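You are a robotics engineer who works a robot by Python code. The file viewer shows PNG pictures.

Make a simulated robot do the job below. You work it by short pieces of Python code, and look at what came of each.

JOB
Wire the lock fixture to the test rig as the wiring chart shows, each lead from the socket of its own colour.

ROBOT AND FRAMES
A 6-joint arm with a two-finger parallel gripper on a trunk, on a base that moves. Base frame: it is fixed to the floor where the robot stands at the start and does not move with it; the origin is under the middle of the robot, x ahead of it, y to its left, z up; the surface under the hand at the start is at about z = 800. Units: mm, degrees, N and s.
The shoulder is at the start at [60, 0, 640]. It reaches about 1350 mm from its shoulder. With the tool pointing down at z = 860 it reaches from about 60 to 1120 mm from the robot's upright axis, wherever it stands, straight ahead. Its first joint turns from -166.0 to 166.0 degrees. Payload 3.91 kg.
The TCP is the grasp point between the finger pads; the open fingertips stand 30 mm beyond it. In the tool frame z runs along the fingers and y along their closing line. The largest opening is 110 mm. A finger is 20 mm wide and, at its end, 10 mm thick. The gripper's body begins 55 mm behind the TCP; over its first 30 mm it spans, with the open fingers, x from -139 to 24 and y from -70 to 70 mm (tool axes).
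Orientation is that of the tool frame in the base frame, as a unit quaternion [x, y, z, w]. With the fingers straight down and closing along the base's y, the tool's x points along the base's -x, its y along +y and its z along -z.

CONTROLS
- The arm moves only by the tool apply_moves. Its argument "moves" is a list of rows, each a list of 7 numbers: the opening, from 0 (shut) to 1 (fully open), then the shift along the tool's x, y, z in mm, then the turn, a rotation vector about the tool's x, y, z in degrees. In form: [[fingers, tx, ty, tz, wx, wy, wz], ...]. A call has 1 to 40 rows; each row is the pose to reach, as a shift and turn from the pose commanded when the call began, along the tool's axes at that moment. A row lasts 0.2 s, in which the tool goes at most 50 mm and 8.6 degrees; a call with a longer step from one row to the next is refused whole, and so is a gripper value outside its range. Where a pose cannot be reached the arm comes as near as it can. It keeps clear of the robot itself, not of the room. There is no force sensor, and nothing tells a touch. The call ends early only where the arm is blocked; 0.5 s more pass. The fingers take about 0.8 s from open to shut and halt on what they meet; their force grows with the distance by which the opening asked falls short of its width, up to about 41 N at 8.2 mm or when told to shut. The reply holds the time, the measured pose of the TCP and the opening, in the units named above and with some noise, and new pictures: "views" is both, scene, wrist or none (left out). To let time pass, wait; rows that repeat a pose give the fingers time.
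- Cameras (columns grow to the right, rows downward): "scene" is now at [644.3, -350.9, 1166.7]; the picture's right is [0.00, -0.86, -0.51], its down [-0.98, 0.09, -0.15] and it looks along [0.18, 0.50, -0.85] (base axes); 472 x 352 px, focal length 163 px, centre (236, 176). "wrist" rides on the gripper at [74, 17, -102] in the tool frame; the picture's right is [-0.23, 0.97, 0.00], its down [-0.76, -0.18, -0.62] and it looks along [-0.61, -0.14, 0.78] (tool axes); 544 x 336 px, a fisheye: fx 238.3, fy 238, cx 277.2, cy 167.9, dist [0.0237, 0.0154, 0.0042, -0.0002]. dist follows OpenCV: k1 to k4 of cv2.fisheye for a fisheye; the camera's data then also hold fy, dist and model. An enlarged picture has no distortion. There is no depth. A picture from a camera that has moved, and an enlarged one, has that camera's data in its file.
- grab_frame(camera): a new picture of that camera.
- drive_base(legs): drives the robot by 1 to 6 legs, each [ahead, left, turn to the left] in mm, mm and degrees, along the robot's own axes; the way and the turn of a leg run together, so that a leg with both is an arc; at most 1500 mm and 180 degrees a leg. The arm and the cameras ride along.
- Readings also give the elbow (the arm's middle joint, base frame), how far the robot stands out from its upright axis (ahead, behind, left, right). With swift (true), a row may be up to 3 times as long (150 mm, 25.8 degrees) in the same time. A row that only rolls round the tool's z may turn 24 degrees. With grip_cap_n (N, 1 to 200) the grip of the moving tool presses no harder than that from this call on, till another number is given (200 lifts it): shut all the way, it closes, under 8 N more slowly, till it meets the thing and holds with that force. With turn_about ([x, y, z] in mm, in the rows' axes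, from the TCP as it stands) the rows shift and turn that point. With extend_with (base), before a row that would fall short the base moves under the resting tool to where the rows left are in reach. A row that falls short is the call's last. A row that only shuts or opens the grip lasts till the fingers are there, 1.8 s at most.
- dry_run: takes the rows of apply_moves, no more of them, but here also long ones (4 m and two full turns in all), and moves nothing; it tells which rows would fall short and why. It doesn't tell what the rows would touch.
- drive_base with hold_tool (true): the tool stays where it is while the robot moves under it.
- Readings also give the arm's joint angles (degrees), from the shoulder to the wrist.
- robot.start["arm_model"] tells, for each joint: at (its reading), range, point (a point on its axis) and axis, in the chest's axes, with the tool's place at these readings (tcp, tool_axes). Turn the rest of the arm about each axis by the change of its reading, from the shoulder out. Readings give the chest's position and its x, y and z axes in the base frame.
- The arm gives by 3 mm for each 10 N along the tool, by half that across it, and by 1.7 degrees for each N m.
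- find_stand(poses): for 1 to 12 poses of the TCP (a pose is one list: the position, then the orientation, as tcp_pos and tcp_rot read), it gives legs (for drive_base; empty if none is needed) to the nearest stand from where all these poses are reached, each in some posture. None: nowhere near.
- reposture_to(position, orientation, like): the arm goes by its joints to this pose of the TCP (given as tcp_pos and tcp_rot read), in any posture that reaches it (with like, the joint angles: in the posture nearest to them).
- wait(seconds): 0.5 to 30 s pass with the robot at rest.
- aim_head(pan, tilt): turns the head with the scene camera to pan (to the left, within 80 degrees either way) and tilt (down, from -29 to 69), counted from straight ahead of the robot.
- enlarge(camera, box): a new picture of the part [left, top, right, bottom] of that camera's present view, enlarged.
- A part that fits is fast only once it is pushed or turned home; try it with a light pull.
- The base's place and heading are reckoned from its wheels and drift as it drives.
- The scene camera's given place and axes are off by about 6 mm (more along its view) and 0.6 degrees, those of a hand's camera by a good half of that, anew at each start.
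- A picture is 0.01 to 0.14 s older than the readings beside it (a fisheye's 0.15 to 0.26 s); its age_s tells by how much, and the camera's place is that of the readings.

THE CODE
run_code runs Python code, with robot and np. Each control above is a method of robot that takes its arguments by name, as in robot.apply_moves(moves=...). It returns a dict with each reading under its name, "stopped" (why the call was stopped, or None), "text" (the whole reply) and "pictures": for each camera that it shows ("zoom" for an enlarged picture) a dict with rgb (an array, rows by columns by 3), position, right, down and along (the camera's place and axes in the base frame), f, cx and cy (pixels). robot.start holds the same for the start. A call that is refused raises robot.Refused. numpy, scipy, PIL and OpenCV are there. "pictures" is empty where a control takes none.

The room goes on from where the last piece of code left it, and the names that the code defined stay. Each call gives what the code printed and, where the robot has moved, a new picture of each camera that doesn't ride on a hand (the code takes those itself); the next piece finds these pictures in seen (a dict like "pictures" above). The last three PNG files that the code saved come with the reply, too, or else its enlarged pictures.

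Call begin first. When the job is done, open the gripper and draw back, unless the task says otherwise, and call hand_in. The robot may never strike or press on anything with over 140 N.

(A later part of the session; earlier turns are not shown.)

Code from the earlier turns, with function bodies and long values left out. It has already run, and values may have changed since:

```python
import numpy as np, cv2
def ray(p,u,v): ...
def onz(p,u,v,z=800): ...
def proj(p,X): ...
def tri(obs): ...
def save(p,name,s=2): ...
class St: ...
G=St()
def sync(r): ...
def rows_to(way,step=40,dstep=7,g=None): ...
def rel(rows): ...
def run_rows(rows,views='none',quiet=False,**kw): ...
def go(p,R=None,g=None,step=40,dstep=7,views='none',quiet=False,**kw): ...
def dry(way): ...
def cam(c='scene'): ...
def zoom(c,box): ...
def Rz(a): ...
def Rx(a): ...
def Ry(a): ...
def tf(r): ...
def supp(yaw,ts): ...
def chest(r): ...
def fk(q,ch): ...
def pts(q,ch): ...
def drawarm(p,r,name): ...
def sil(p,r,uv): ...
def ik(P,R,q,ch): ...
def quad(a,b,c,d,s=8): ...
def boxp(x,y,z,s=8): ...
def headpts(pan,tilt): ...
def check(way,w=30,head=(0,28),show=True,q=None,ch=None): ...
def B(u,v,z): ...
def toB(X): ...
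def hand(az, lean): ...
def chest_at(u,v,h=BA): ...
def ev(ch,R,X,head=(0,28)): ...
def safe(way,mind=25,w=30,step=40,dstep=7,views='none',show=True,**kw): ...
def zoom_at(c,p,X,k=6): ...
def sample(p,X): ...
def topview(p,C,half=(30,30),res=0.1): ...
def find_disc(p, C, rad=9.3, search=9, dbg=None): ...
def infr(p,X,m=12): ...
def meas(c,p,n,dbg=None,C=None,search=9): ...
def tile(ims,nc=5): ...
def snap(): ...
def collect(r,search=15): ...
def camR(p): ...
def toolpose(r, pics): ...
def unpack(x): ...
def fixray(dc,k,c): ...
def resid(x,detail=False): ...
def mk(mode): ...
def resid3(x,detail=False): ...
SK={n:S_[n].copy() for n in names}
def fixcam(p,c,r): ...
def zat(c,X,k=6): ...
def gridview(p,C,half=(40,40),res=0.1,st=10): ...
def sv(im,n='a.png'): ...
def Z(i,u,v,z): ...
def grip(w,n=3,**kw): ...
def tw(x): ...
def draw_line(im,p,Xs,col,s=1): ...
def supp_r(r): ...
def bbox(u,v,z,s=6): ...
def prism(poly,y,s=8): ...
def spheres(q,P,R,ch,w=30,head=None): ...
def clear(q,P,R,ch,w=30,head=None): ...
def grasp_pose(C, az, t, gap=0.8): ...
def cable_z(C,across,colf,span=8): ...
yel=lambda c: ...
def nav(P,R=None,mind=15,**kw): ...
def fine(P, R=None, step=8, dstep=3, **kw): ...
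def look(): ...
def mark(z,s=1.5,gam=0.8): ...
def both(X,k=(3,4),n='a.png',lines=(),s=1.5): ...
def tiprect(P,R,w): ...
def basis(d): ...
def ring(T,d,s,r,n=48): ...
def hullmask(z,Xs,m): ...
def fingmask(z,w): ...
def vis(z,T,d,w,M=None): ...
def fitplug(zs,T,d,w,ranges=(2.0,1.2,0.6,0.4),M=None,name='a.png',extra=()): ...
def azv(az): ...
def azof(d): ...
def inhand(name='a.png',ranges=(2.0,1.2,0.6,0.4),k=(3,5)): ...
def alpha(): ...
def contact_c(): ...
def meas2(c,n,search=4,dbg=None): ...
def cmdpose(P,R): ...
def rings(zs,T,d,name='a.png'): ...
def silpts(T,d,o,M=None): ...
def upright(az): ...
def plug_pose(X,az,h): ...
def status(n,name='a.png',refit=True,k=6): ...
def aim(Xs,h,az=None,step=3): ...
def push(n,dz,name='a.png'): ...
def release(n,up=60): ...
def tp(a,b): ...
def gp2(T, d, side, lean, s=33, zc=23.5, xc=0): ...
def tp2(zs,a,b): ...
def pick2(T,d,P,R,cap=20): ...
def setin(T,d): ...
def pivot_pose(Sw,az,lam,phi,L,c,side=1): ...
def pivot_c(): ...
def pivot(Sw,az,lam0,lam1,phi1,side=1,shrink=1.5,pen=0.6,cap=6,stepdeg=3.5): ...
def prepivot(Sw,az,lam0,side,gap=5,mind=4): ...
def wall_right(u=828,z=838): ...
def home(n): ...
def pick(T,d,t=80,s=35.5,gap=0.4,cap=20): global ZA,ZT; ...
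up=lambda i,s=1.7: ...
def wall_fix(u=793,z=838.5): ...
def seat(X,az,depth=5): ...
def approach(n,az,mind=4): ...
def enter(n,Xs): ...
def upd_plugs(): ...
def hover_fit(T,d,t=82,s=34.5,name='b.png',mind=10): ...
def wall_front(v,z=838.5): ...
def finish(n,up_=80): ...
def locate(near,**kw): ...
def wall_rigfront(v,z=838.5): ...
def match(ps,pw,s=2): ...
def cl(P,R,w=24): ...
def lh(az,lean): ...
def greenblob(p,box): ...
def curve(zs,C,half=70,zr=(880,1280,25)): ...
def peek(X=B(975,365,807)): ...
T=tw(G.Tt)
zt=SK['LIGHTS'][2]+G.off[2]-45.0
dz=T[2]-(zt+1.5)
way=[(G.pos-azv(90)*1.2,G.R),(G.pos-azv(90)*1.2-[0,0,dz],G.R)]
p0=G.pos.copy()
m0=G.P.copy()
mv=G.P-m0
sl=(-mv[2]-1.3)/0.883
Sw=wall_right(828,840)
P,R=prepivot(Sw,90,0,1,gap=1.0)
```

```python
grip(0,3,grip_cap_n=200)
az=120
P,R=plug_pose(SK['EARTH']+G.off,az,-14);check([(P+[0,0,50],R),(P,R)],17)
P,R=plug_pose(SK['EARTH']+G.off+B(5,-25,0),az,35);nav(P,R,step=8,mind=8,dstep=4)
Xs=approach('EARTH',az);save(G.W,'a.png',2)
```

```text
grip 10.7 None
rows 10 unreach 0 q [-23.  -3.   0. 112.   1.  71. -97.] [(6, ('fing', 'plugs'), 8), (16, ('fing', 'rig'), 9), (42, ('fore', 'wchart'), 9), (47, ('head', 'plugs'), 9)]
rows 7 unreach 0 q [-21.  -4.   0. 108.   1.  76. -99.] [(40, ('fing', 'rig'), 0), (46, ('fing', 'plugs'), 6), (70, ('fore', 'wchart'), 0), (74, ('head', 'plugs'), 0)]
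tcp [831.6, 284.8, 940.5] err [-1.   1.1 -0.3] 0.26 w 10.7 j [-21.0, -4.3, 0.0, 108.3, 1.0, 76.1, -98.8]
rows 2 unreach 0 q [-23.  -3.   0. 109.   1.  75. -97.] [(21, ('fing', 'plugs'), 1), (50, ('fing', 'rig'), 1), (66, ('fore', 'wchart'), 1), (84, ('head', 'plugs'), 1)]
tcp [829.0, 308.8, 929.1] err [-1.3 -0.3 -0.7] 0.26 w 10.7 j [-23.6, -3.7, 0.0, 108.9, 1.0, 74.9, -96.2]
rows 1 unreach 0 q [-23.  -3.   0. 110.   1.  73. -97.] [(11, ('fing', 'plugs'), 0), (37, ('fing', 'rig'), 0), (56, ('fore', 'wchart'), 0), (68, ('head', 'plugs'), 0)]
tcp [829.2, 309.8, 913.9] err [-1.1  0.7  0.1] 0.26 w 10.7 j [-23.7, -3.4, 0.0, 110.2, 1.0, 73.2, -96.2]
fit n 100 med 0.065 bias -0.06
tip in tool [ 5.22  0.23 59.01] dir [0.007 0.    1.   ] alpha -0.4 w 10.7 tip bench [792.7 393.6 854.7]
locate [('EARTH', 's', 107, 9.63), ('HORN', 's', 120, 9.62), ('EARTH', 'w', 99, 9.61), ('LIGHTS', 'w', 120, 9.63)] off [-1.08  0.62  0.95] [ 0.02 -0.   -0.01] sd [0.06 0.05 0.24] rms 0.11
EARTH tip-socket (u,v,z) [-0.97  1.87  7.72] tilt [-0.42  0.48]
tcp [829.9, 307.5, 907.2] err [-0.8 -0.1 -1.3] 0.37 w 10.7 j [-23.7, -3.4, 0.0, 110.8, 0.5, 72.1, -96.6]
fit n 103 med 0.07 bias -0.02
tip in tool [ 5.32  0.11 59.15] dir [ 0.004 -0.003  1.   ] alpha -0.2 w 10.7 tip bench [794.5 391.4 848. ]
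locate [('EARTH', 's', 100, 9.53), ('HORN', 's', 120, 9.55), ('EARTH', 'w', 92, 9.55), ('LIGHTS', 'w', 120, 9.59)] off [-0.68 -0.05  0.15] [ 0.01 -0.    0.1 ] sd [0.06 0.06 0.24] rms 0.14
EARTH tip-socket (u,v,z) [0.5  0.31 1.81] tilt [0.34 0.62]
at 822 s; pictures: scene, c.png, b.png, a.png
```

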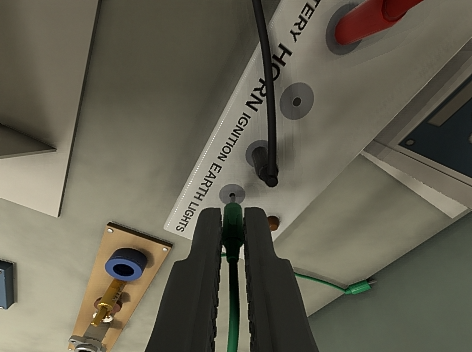

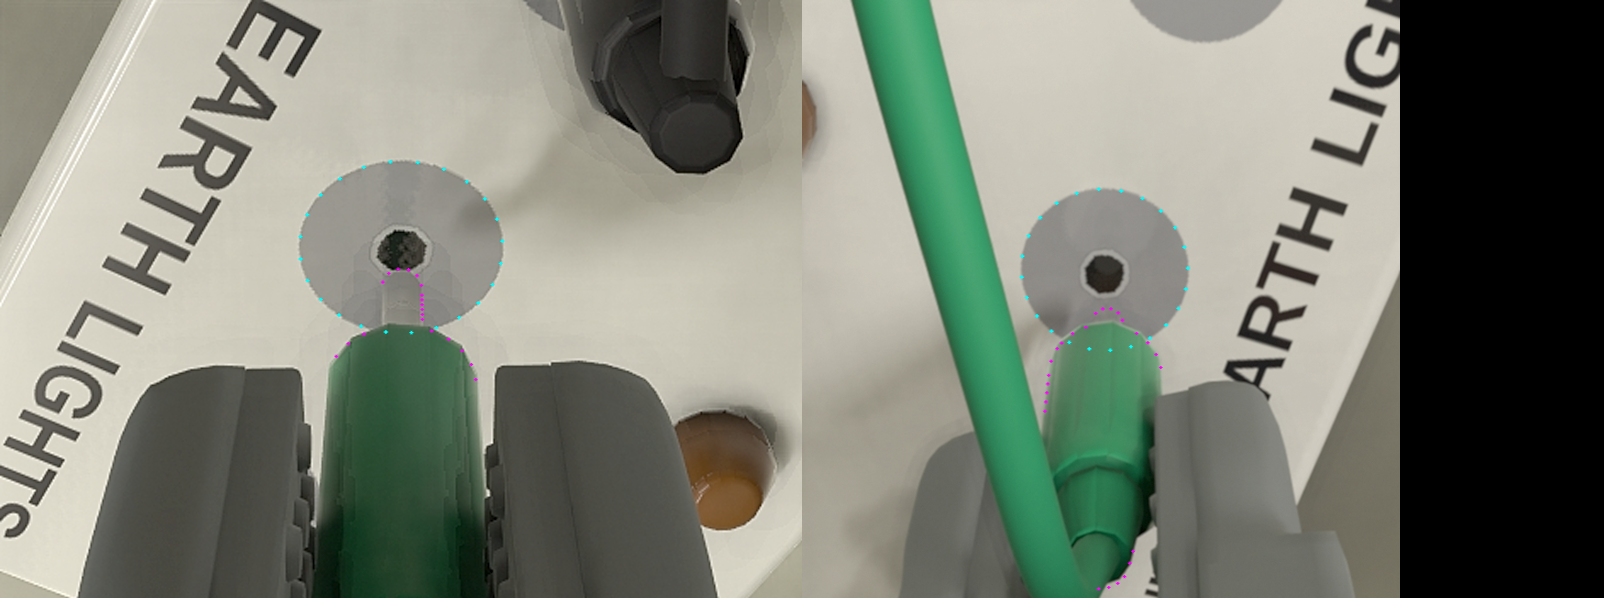

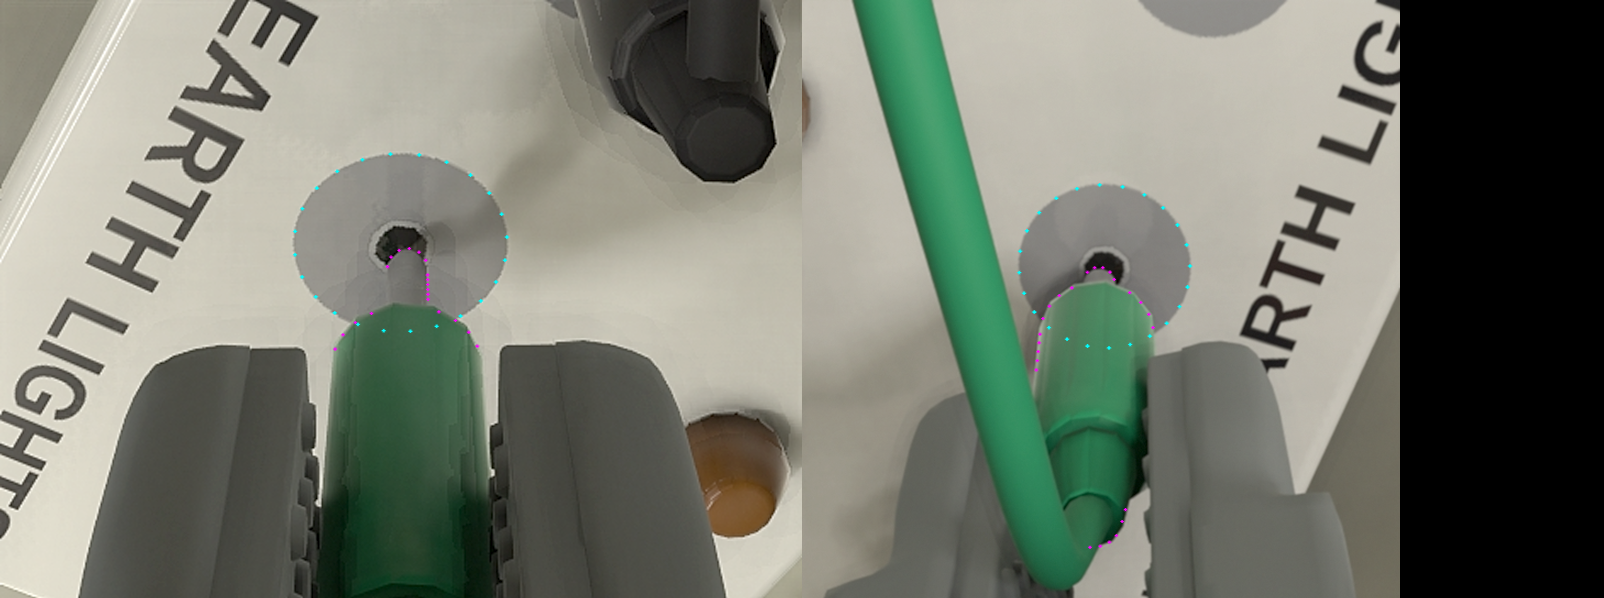

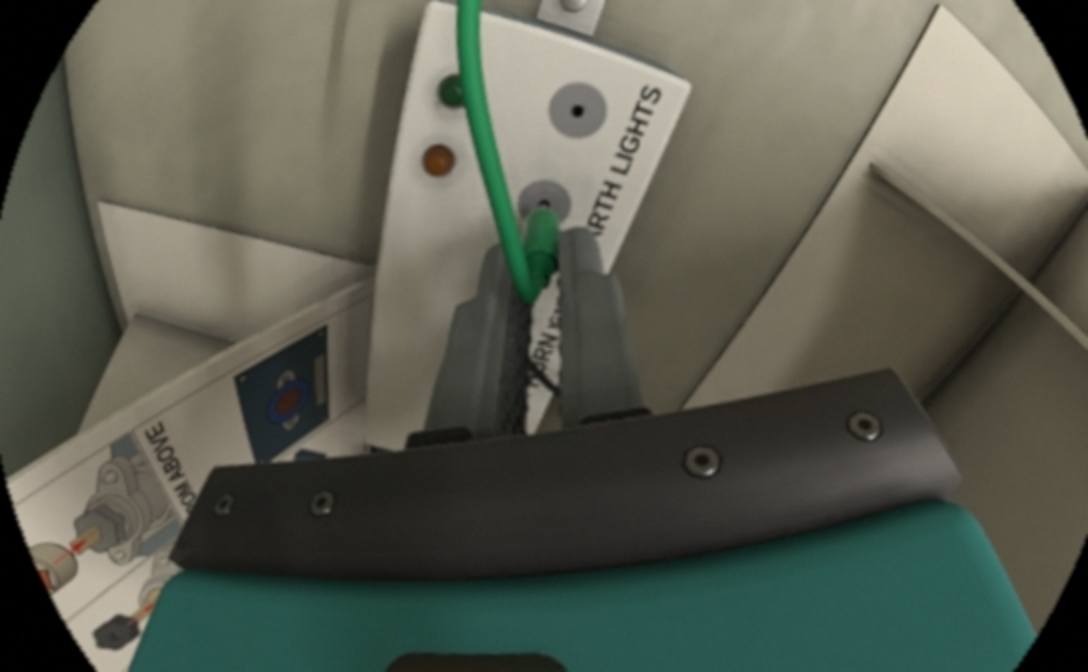

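```python
Xs=enter('EARTH',Xs)
dep=(Xs-tw(G.Tt))[2]
if dep>3.5: home('EARTH')
```

```text
tcp [829.3, 308.4, 900.4] err [-0.8  1.  -0.3] 0.48 w 10.7 j [-23.7, -3.3, 0.0, 111.4, 0.5, 71.5, -96.6]
fit n 91 med 0.086 bias 0.02
tip in tool [5.290e+00 5.000e-02 5.919e+01] dir [ 0.002 -0.004  1.   ] alpha -0.1 w 10.7 tip bench [793.9 392.3 840.8]
locate [('EARTH', 's', 93, 9.53), ('HORN', 's', 120, 9.54), ('EARTH', 'w', 88, 9.53), ('LIGHTS', 'w', 120, 9.56)] off [-0.97  1.13 -0.74] [ 0.04 -0.    0.11] sd [0.06 0.06 0.23] rms 0.24
EARTH tip-socket (u,v,z) [ 0.13  0.02 -4.54] tilt [0.37 0.74]
tcp [829.9, 308.2, 891.9] err [-0.2  0.8  6.2] 0.38 w 10.7 j [-23.7, -3.0, 0.0, 112.1, 0.4, 70.4, -96.5]
fit n 95 med 0.084 bias 0.02
tip in tool [ 5.52  0.14 59.36] dir [ 0.009 -0.002  1.   ] alpha -0.5 w 10.7 tip bench [794.7 391.7 832.5]
locate [('EARTH', 's', 62, 9.77), ('HORN', 's', 120, 9.78), ('LIGHTS', 'w', 120, 9.71)] off [-0.31  0.77  0.66] [ 0.05 -0.01 -0.03] sd [0.06 0.05 0.2 ] rms 0.15
EARTH tip-socket (u,v,z) [  0.28  -0.22 -14.18] tilt [0.6  0.13]
tcp [829.9, 308.2, 891.8] err [-0.2  0.8  9.1] 0.38 w 10.7 j [-23.7, -3.0, 0.0, 112.1, 0.3, 70.3, -96.5]
fit n 91 med 0.073 bias 0.02
tip in tool [ 5.03  0.08 59.32] dir [-0.004 -0.003  1.   ] alpha 0.2 w 10.7 tip bench [794.7 392.1 832.5]
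locate [('EARTH', 's', 61, 9.62), ('HORN', 's', 120, 9.61), ('LIGHTS', 'w', 120, 9.61)] off [-0.25  0.79  0.61] [ 0.05 -0.01 -0.01] sd [0.06 0.05 0.2 ] rms 0.19
EARTH tip-socket (u,v,z) [  0.24   0.18 -14.19] tilt [0.38 0.73]
tcp [830.3, 308.2, 891.8] err [ 0.2  0.8 -1.3] 0.13 w 10.7 j [-23.7, -3.0, 0.0, 112.1, 0.4, 70.6, -96.5]
fit n 93 med 0.067 bias 0.02
tip in tool [ 5.04  0.12 59.33] dir [-0.002 -0.002  1.   ] alpha 0.1 w 10.7 tip bench [794.4 392.1 832.4]
locate [('EARTH', 's', 62, 9.62), ('HORN', 's', 120, 9.6), ('LIGHTS', 'w', 120, 9.63)] off [-0.47  0.85  0.61] [ 0.03 -0.   -0.02] sd [0.06 0.05 0.2 ] rms 0.11
EARTH tip-socket (u,v,z) [  0.18   0.13 -14.22] tilt [-0.14  0.63]
at 829 s; pictures: scene, b.png, a.png
```

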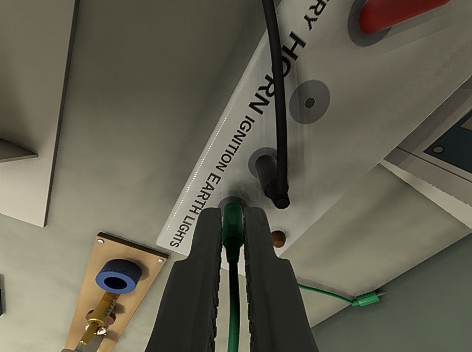

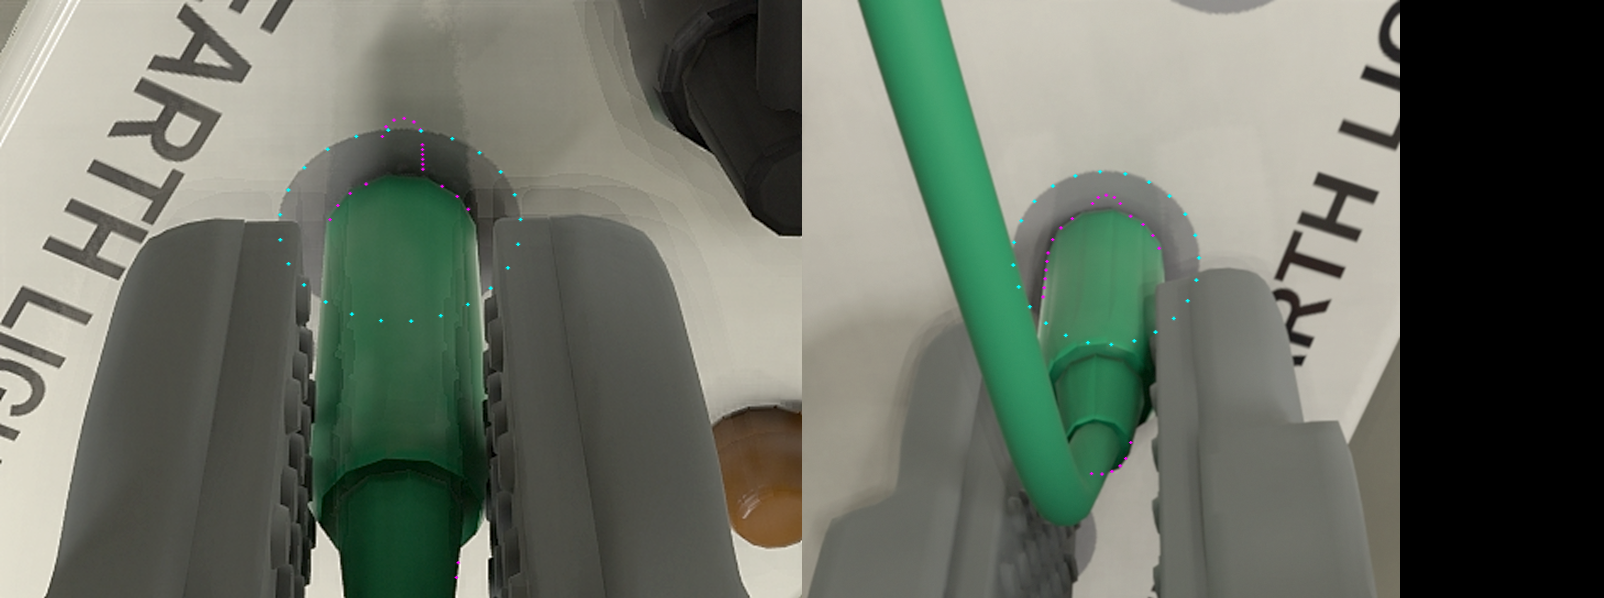

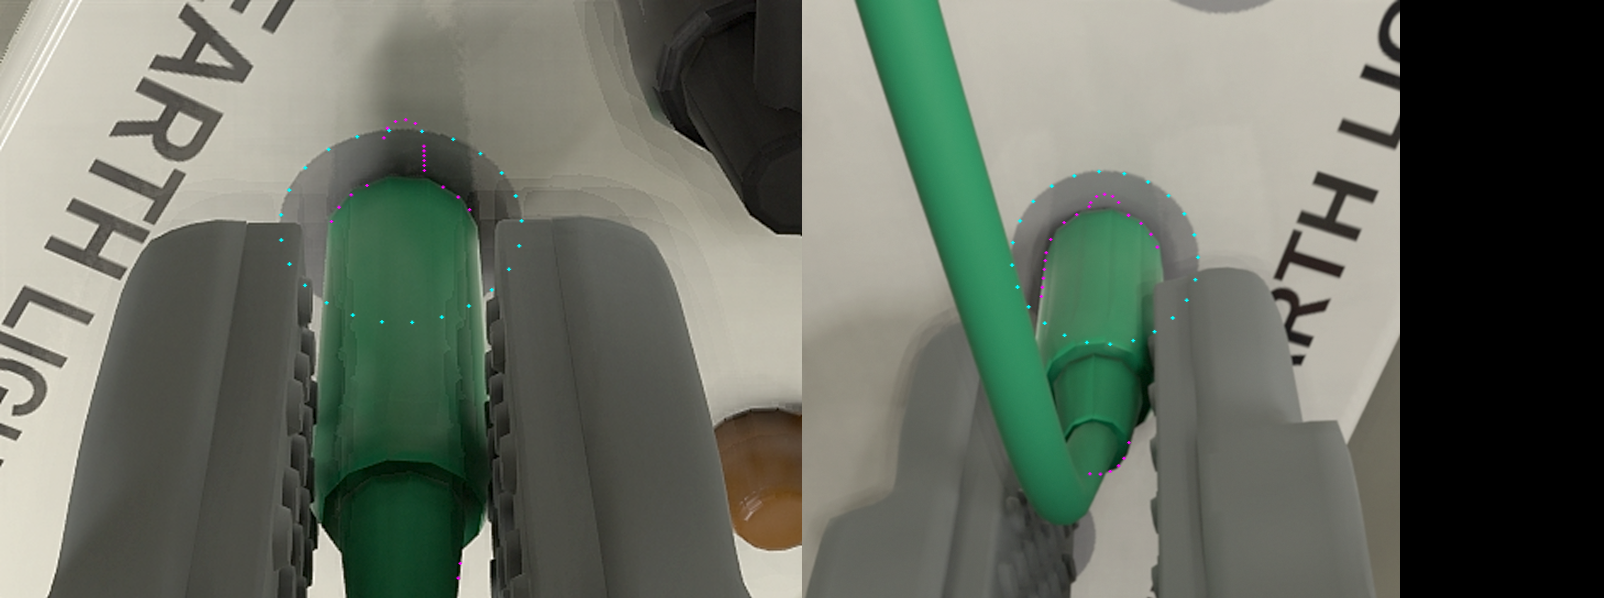

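```python
release('EARTH',100);upd_plugs()
nav(G.pos+[0,0,40],step=15);grip(110,4)
nav(B(890,300,1060),hand(20,-10),step=25)
look();save(G.S,'a.png',2.4);save(G.W,'b.png',2)
```

```text
grip 16.6 None
tcp [823.1, 322.4, 989.4] err [-0.9  1.3 -2.2] 0.21 w 16.6 j [-25.3, -4.7, 0.0, 103.4, 0.2, 80.9, -94.8]
rows 2 unreach 0 q [-25.  -5.   0.  99.   0.  85. -95.] [(78, ('head', 'wchart'), 0), (100, ('fing', 'plugs'), 0), (101, ('body', 'wchart'), 0), (114, ('upper', 'wchart'), 0)]
tcp [824.3, 321.6, 1031.3] err [ 0.3  0.5 -0.3] 0.21 w 16.6 j [-25.3, -4.8, 0.0, 99.3, 0.2, 85.1, -94.8]
grip 110.0 None
rows 21 unreach 0 q [-11.  -2.   0.  94.   2.  78.  -9.] [(65, ('head', 'wall'), 20), (93, ('head', 'wchart'), 0), (98, ('fing', 'wchart'), 0), (105, ('upper', 'wchart'), 20)]
tcp [915.2, 201.3, 1058.7] err [-2.  -0.8 -1.3] 0.28 w 110.0 j [-11.4, -1.9, 0.0, 93.7, 1.4, 78.2, -8.7]
at 842 s; pictures: scene, a.png, b.png
```

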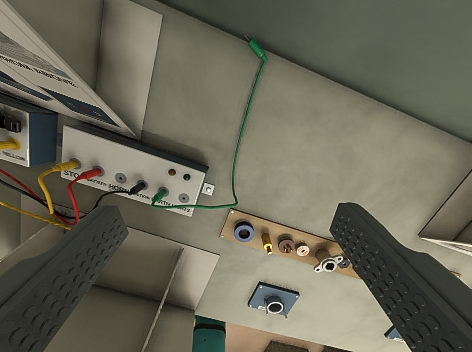

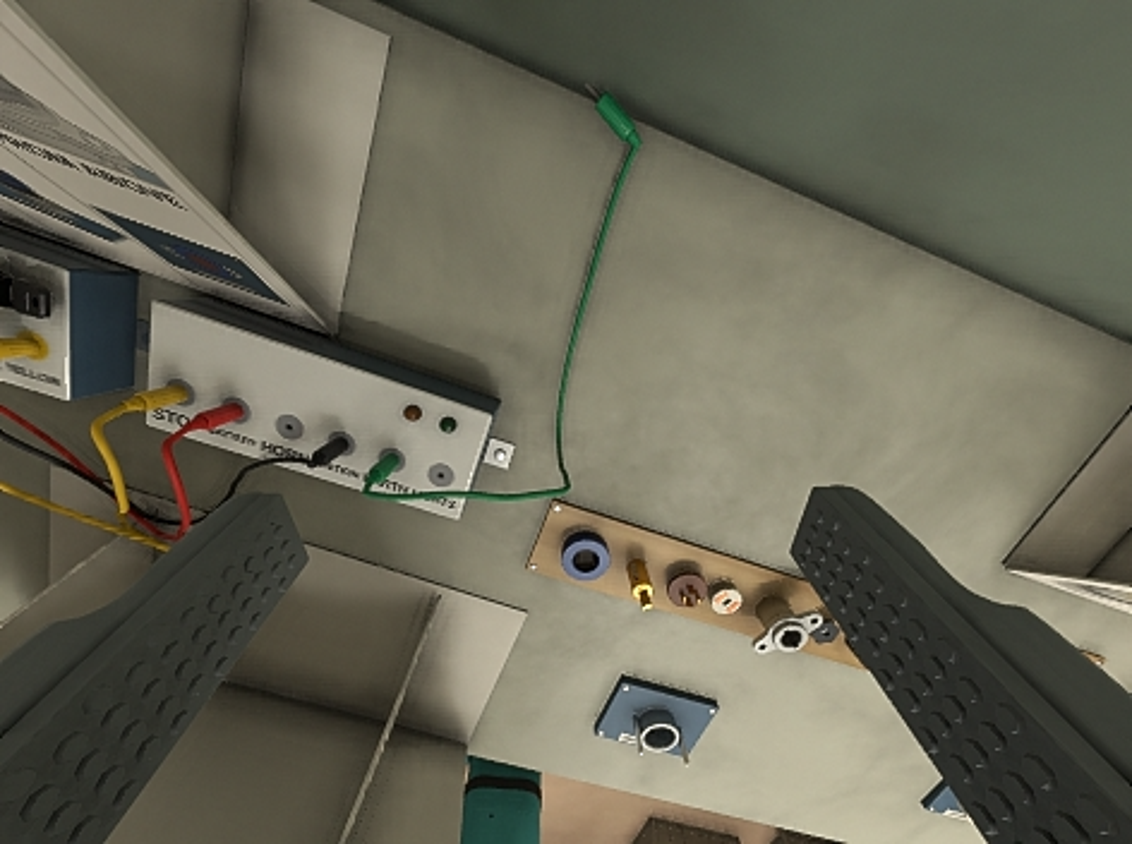

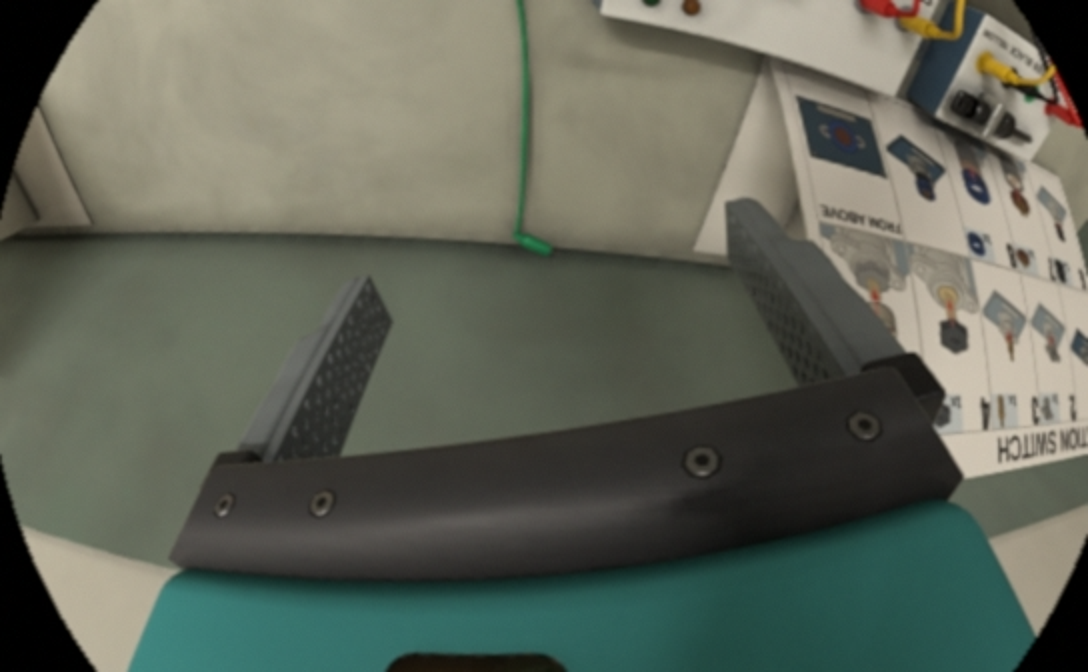

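```python
grip(16)
nav(B(900,284,880),hand(8,-10),step=20)
look()
sv(tile([gridview(G.S,B(900,284,803),(50,50),0.14),gridview(G.W,B(900,284,803),(50,50),0.14)],2),'a.png')
grn=lambda c:(c[:,1]-c[:,0])/(c.sum(1)+20)
check([(B(900,284,831.4),hand(8,-10)),(B(898,298,855),hand(-2,-8)),(B(795,300,855),hand(-2,2)),(B(795,300,834),hand(-2,2))],16)
```

```text
grip 16.4 None
rows 10 unreach 0 q [-10.   1.   0. 110.  -0.  59.   2.] [(49, ('fing', 'rig'), 9), (56, ('fore', 'wchart'), 9), (58, ('head', 'wall'), 9), (78, ('body', 'rig'), 9)]
tcp [925.3, 185.9, 878.4] err [-0.1  0.8 -1.6] 0.37 w 16.4 j [-10.4, 0.8, 0.0, 109.8, -0.3, 59.2, 2.7]
rows 14 unreach 0 q [-14.  -3.   0. 119.   1.  66.  15.] [(6, ('fing', 'rig'), 13), (10, ('fore', 'wchart'), 13), (16, ('fing', 'parts'), 13), (23, ('head', 'rig'), 13)]
at 846 s; pictures: scene, a.png
```

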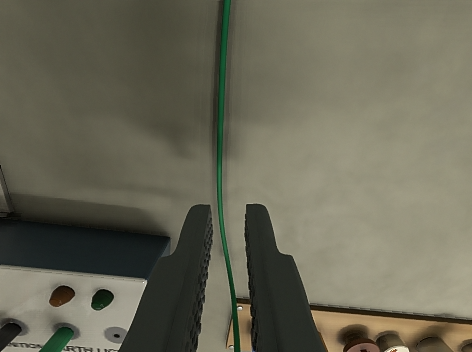

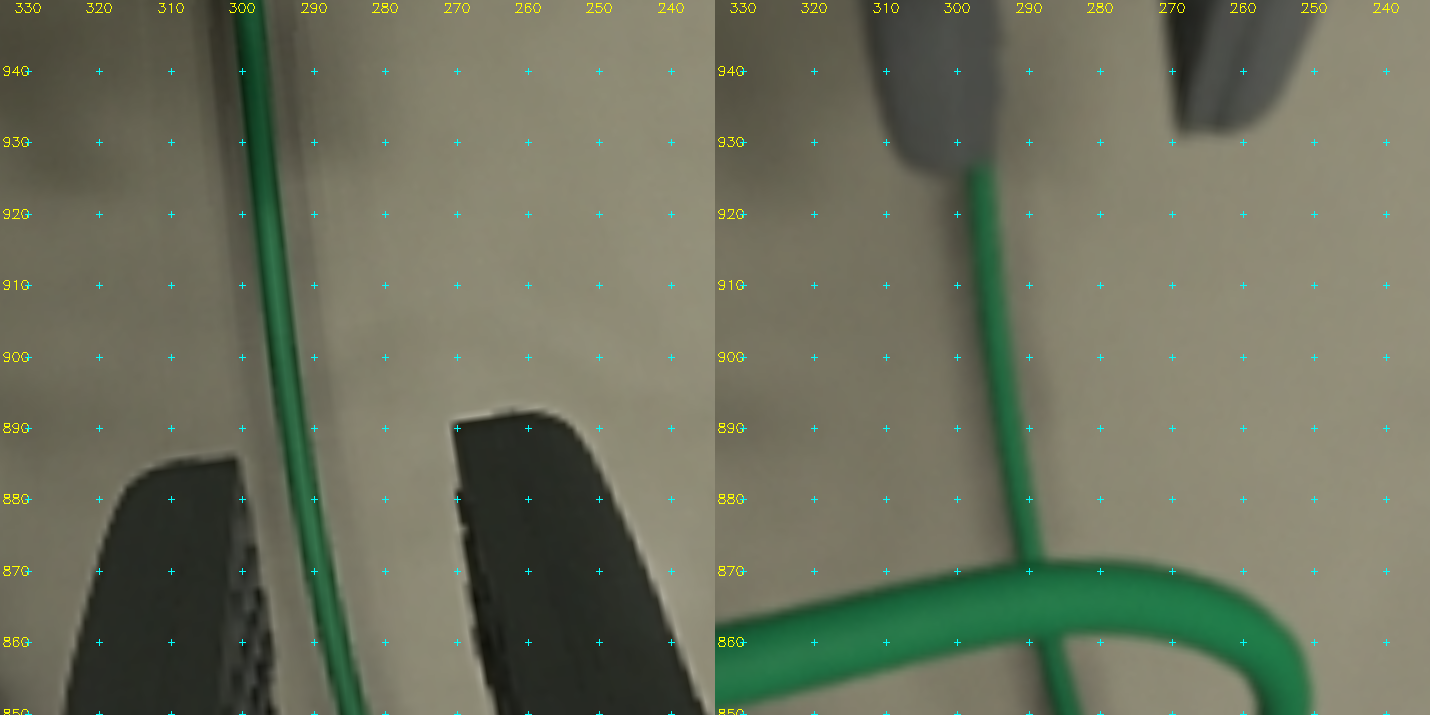

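```python
nav(B(905,284,1000),hand(8,-10),step=15)
grip(110,4)
nav(B(850,290,1020),hand(90,0),step=15)
look();save(G.S,'a.png',2);save(G.W,'b.png',2)
```

```text
rows 7 unreach 0 q [-10.  -1.   0.  99.  -0.  72.   2.] [(53, ('head', 'wall'), 6), (57, ('fing', 'rig'), 0), (65, ('fore', 'wchart'), 0), (95, ('body', 'rig'), 0)]
tcp [929.8, 183.9, 1000.5] err [-0.6 -0.7  0.5] 0.37 w 16.4 j [-10.2, -0.8, 0.0, 98.7, -0.2, 71.8, 2.5]
grip 109.5 None
rows 17 unreach 0 q [-11.  -2.   0.  98.   0.  84. -78.] [(53, ('head', 'wall'), 0), (103, ('upper', 'wchart'), 1), (113, ('fing', 'plugs'), 5), (114, ('fore', 'wall'), 0)]
tcp [874.3, 196.8, 1019.8] err [-2.   0.3 -0.2] 0.04 w 109.5 j [-11.8, -2.5, 0.0, 98.2, -0.1, 84.0, -78.2]
at 853 s; pictures: scene, a.png, b.png
```

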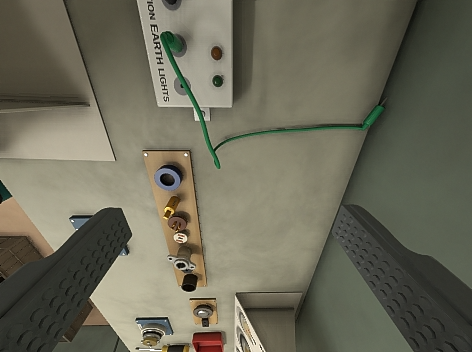

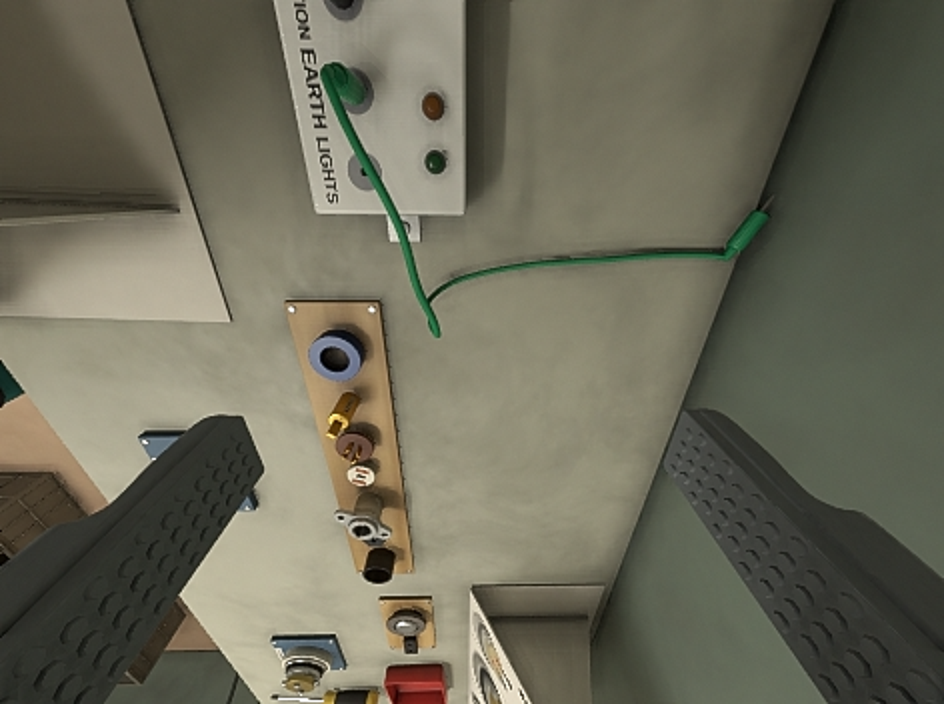

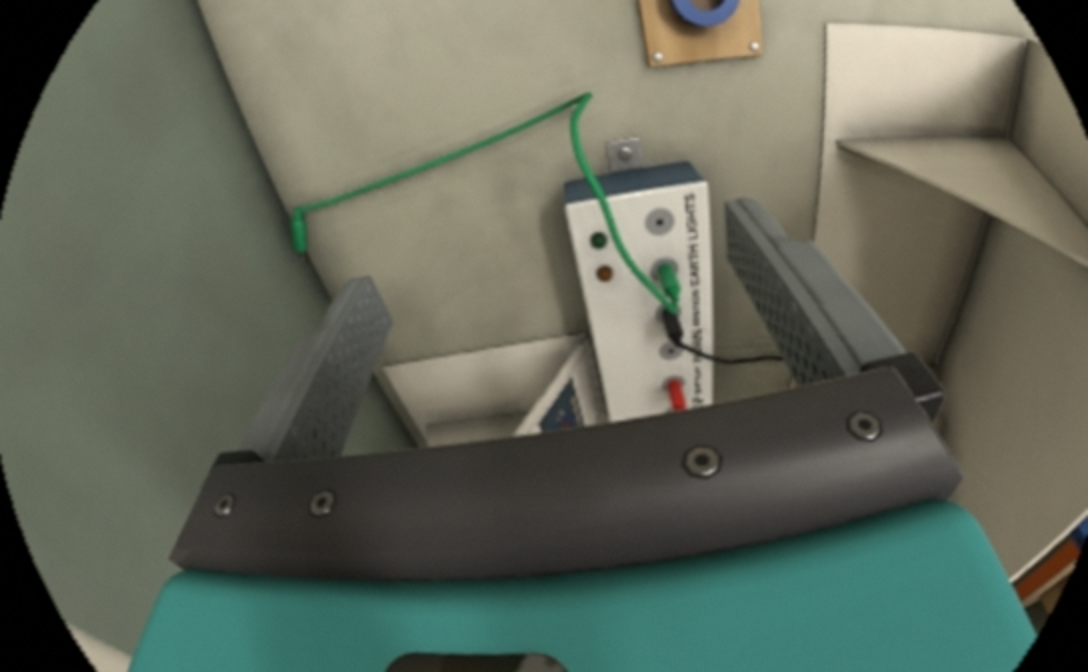

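```python
grip(16)
R0=hand(6,-4)
nav(B(905,292,990),R0,step=15,mind=15)
nav(B(913,296,860),R0,step=15,mind=15)
look();C=B(915,296.3,803)
r=cable_z(C,azv(96),grn);print(r)
Cc=B(*r[0]);P=np.array([Cc[0],Cc[1],831.9])+B(-2,0,0)
check([(P,R0),(B(905,296,856),hand(-8,-4)),(B(818,293,856),hand(-12,0)),(B(818,293,833),hand(-12,0))],16)
both(C,(3,4),'a.png',lines=tiprect(P,R0,16))
```

```text
grip 16.4 None
rows 17 unreach 0 q [-11.   2.   0.  97.  -0.  77.   5.] [(43, ('head', 'wall'), 16), (91, ('fore', 'wall'), 16), (95, ('upper', 'wchart'), 16), (101, ('head', 'ichart'), 11)]
tcp [931.4, 192.1, 989.1] err [ 0.2 -0.5 -0.9] 0.28 w 16.4 j [-10.9, 1.5, 0.0, 97.0, -0.2, 77.3, 5.1]
rows 7 unreach 0 q [-11.   5.   0. 107.  -0.  64.   5.] [(35, ('head', 'wall'), 6), (50, ('fing', 'rig'), 6), (58, ('fore', 'wchart'), 6), (68, ('body', 'rig'), 6)]
tcp [938.4, 196.3, 859.5] err [-1.2  0.6 -0.5] 0.16 w 16.4 j [-11.2, 4.6, 0.0, 107.3, -0.3, 64.0, 5.5]
(array([915.03, 296.01, 803.03]), np.float64(0.01))
rows 12 unreach 0 q [-12.  -2.   0. 117.   0.  64.  25.] [(11, ('fing', 'rig'), 7), (16, ('fore', 'wchart'), 11), (25, ('fing', 'parts'), 11), (30, ('body', 'plugs'), 11)]
at 860 s; pictures: scene, a.png
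```

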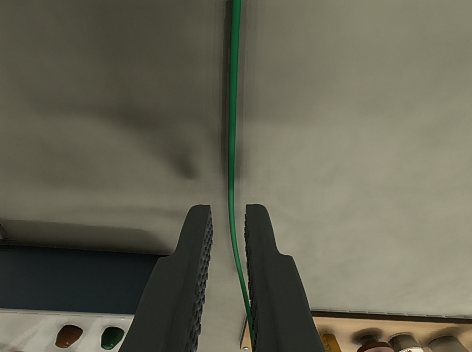

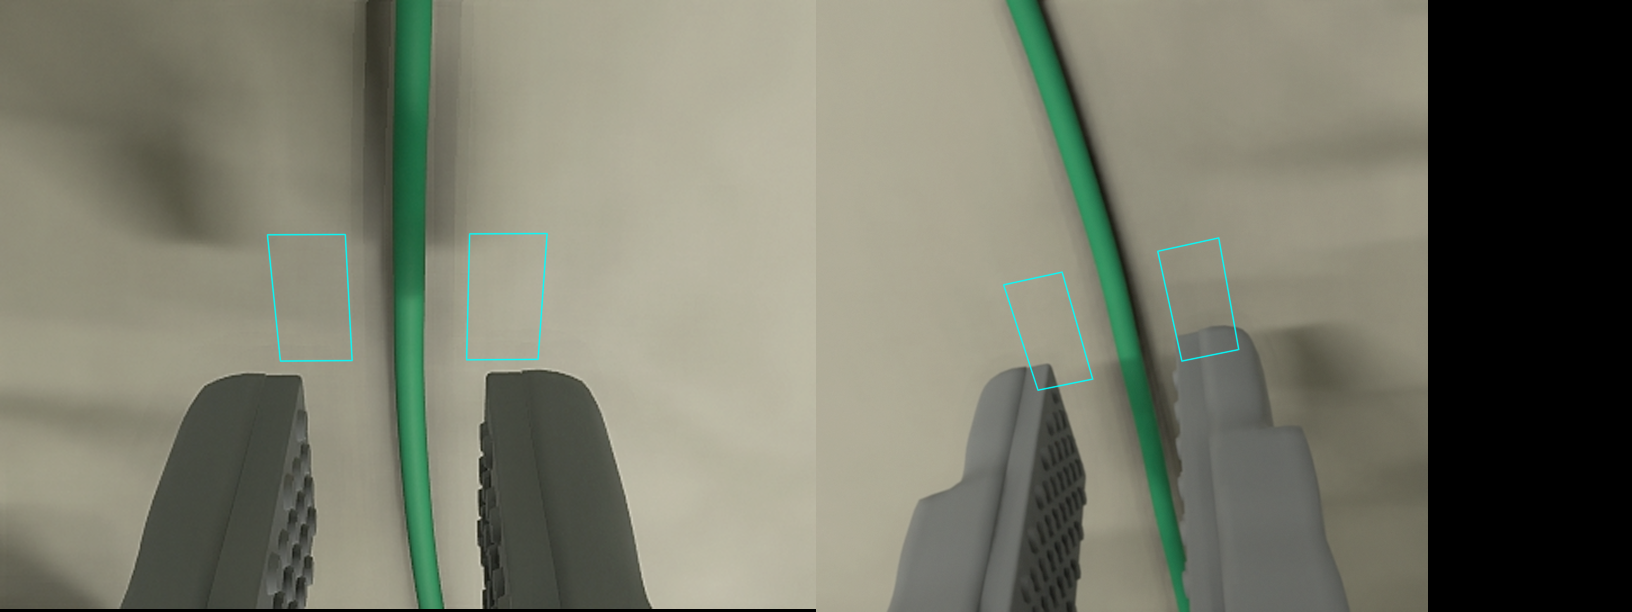

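```python
fine(P+[0,0,8],R0,step=6,quiet=True);fine(P,R0,step=3)
grip(0,7,grip_cap_n=18)
safe([(G.pos+[0,0,18],None),(B(895,297,852),hand(-6,-4)),(B(865,295,852),hand(-10,-2))],mind=8,w=4,step=5,dstep=3)
look();save(G.S,'a.png',2);save(G.W,'b.png',2)
```

```text
tcp [941.6, 194.1, 831.1] err [ 0.7 -0.9 -1.4] 0.3 w 16.4 j [-11.0, 5.5, 0.0, 109.1, -0.2, 61.1, 5.4]
grip 2.7 None
rows 6 unreach 0 q [-12.   1.   0. 112.  -1.  65.  22.] [(17, ('fing', 'rig'), 5), (33, ('head', 'wall'), 0), (41, ('fore', 'wchart'), 5), (52, ('body', 'rig'), 5)]
tcp [891.8, 199.8, 850.5] err [-0.  -0.1 -1.5] 0.42 w 2.7 j [-12.2, 1.1, 0.0, 112.1, -1.0, 64.6, 22.5]
at 868 s; pictures: scene, a.png, b.png
```

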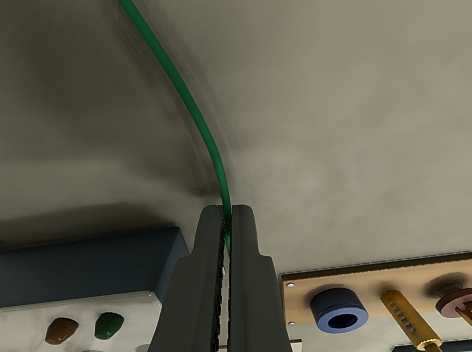

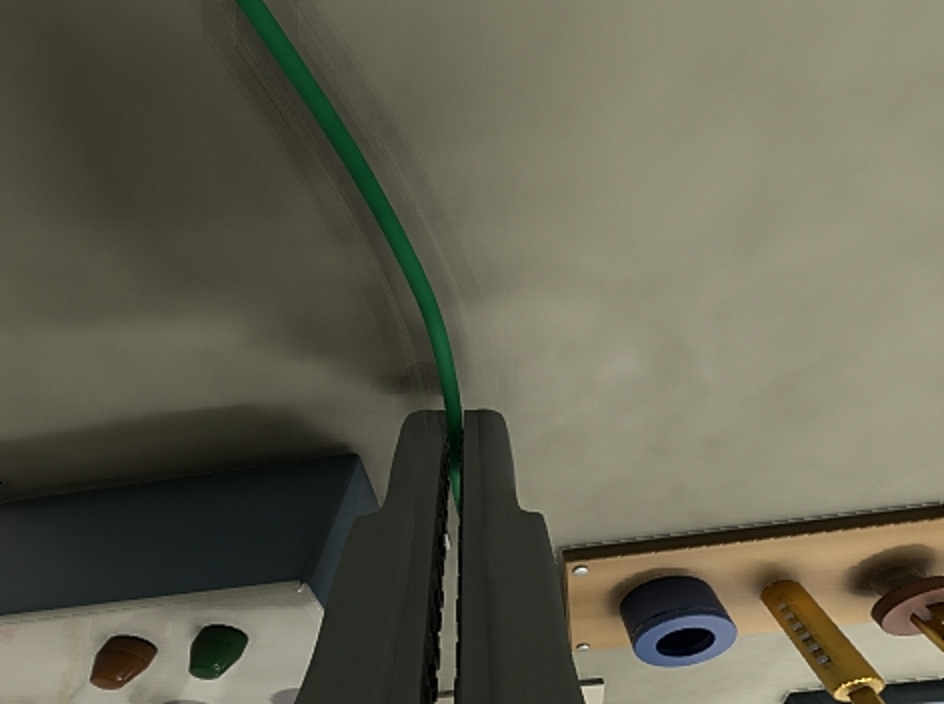

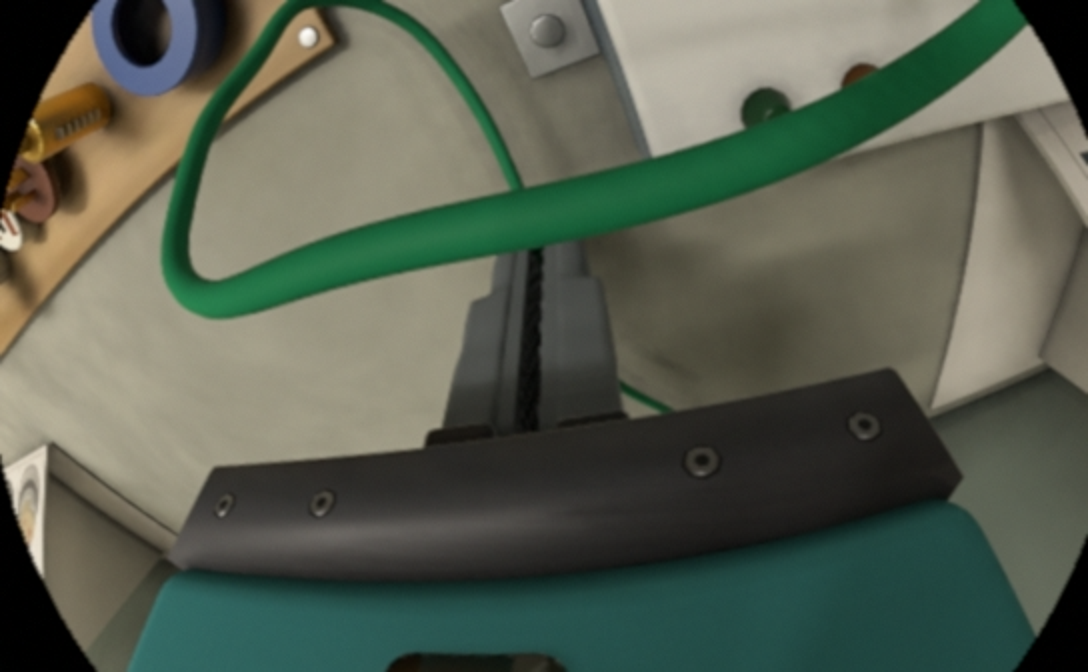

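```python
safe([(B(830,296,852),hand(-12,0))],mind=8,w=4,step=4,dstep=3)
look();save(G.W,'a.png',1.6)
safe([(B(830,296,834),hand(-12,0))],mind=8,w=4,step=4,dstep=3)
grip(12,5)
safe([(G.pos+[0,0,15],None),(B(855,296,875),hand(-10,-2)),(B(880,296,930),hand(-5,-6)),(B(885,296,1010),hand(0,-8))],mind=6,w=12,step=8)
grip(110,4);look();save(G.S,'b.png',2.4)
```

```text
rows 2 unreach 0 q [-13.  -1.   0. 115.   0.  66.  25.] [(15, ('fing', 'rig'), 1), (31, ('fore', 'wchart'), 1), (40, ('body', 'plugs'), 1), (43, ('fing', 'parts'), 1)]
tcp [857.4, 205.0, 852.1] err [0.3 0.4 0.1] 0.39 w 2.7 j [-12.7, -1.4, 0.0, 114.9, 0.2, 66.1, 24.6]
rows 1 unreach 0 q [-13.  -0.   0. 116.   0.  64.  25.] [(14, ('fing', 'rig'), 0), (21, ('fore', 'wchart'), 0), (31, ('body', 'plugs'), 0), (34, ('body', 'rig'), 0)]
tcp [856.0, 205.2, 832.7] err [-1.1  0.6 -1.3] 0.39 w 2.7 j [-12.7, -0.9, 0.0, 116.3, 0.2, 64.1, 24.6]
grip 11.7 None
rows 12 unreach 0 q [-12.  -1.   0.  98.  -2.  75.  12.] [(11, ('fing', 'rig'), 0), (29, ('fore', 'wchart'), 0), (38, ('body', 'plugs'), 0), (40, ('fing', 'parts'), 0)]
tcp [909.9, 198.9, 1009.7] err [-1.9  0.2 -0.3] 0.32 w 11.7 j [-12.3, -1.7, 0.0, 98.6, -2.0, 75.0, 12.7]
grip 110.0 None
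at 881 s; pictures: scene, a.png, b.png
```

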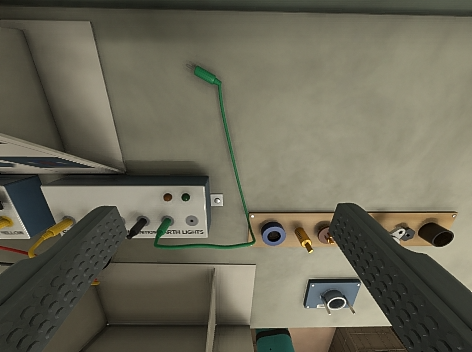

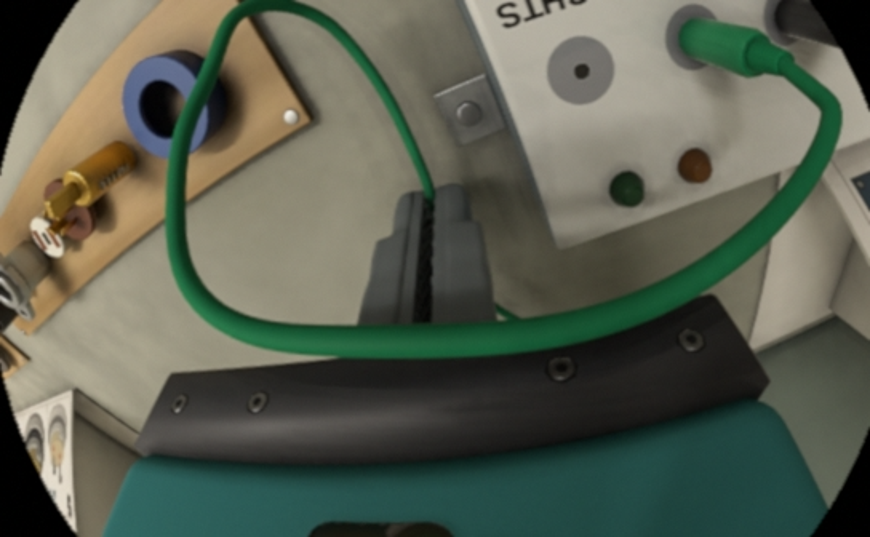

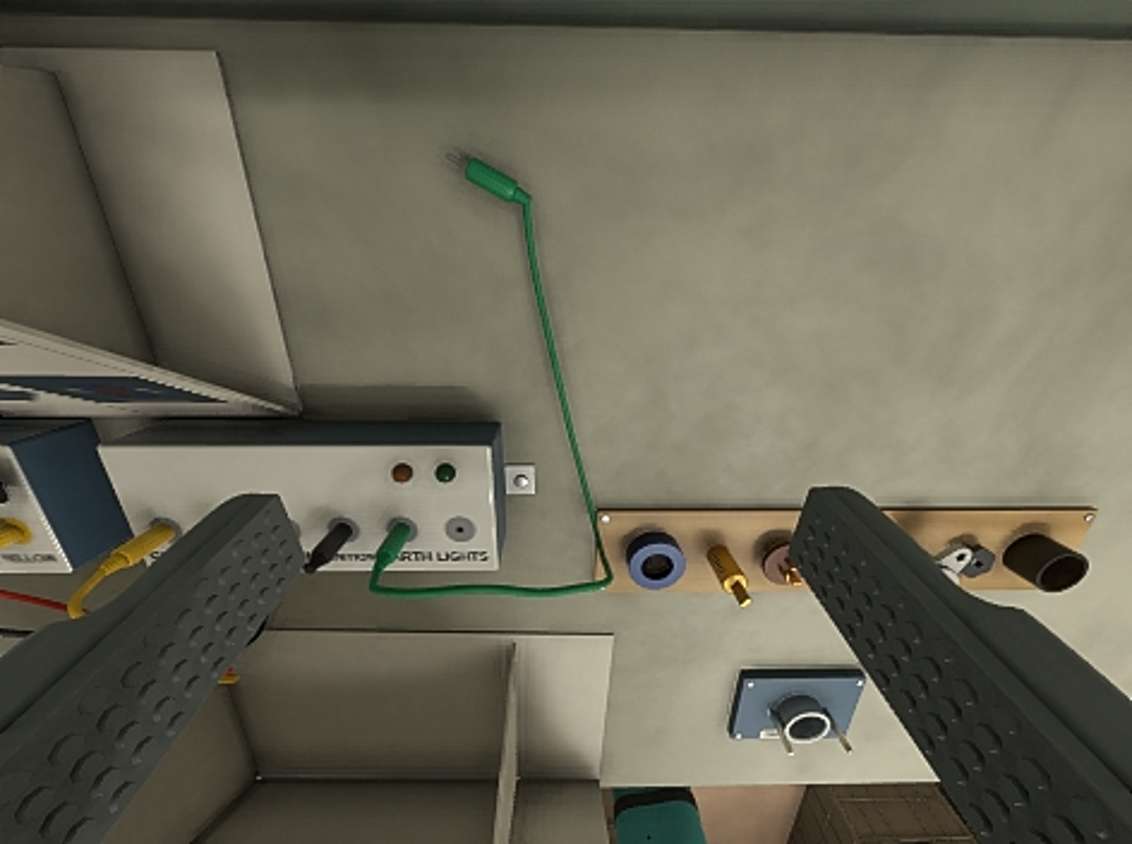

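```python
T=onz(G.S,449/2.4,156/2.4,807);J=onz(G.S,529/2.4,200/2.4,807);d=(T-J)/np.linalg.norm(T-J);print(toB(T),toB(J),azof(d))
look();zs=[zat('scene',T-d*22,6),zat('wrist',T-d*22,6)]
T,d=fitplug(zs,T,d,110,ranges=(3,2,1.2,.6,.4),name='a.png');print(toB(T),azof(d),d[2])
for t in (74,70,66,62):
    P,R,c=grasp_pose(T-d*33,azof(d),t,0.3);print(t,c.round(1),end=' ');check([(P-R.apply([0,0,60]),R),(P,R)],22)
```

```text
[1002.83465069  352.14650254  807.        ] [982.00002877 309.48586501 807.        ] 63.970020582271744
fit n 263 med 0.061 bias 0.02
[1003.63491914  354.06329202  807.34448098] 63.53864017968865 0.0017045841023264556
74 [ 0.  0. 27.] rows 17 unreach 0 q [ -8.  11.   0. 103.  16.  58. -63.] [(1, ('head', 'wall'), 16), (16, ('body', 'wall'), 16), (22, ('fore', 'wall'), 16), (39, ('fing', 'wall'), 16)]
70 [ 1.8  0.  27. ] rows 17 unreach 0 q [ -7.  11.   0. 104.  20.  55. -67.] [(7, ('head', 'wall'), 16), (18, ('body', 'wall'), 16), (28, ('fore', 'wall'), 16), (39, ('fing', 'wall'), 16)]
66 [ 3.1  0.  26.9] rows 18 unreach 0 q [ -6.  10.   0. 105.  25.  54. -71.] [(10, ('head', 'wall'), 17), (19, ('body', 'wall'), 17), (34, ('fore', 'wall'), 17), (39, ('fing', 'wall'), 17)]
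62 [ 4.   0.  26.8] rows 17 unreach 0 q [ -5.  10.   0. 107.  31.  52. -75.] [(13, ('head', 'wall'), 16), (22, ('body', 'wall'), 16), (40, ('fing', 'wall'), 16), (40, ('fore', 'wall'), 16)]
at 882 s; pictures: scene, a.png
```

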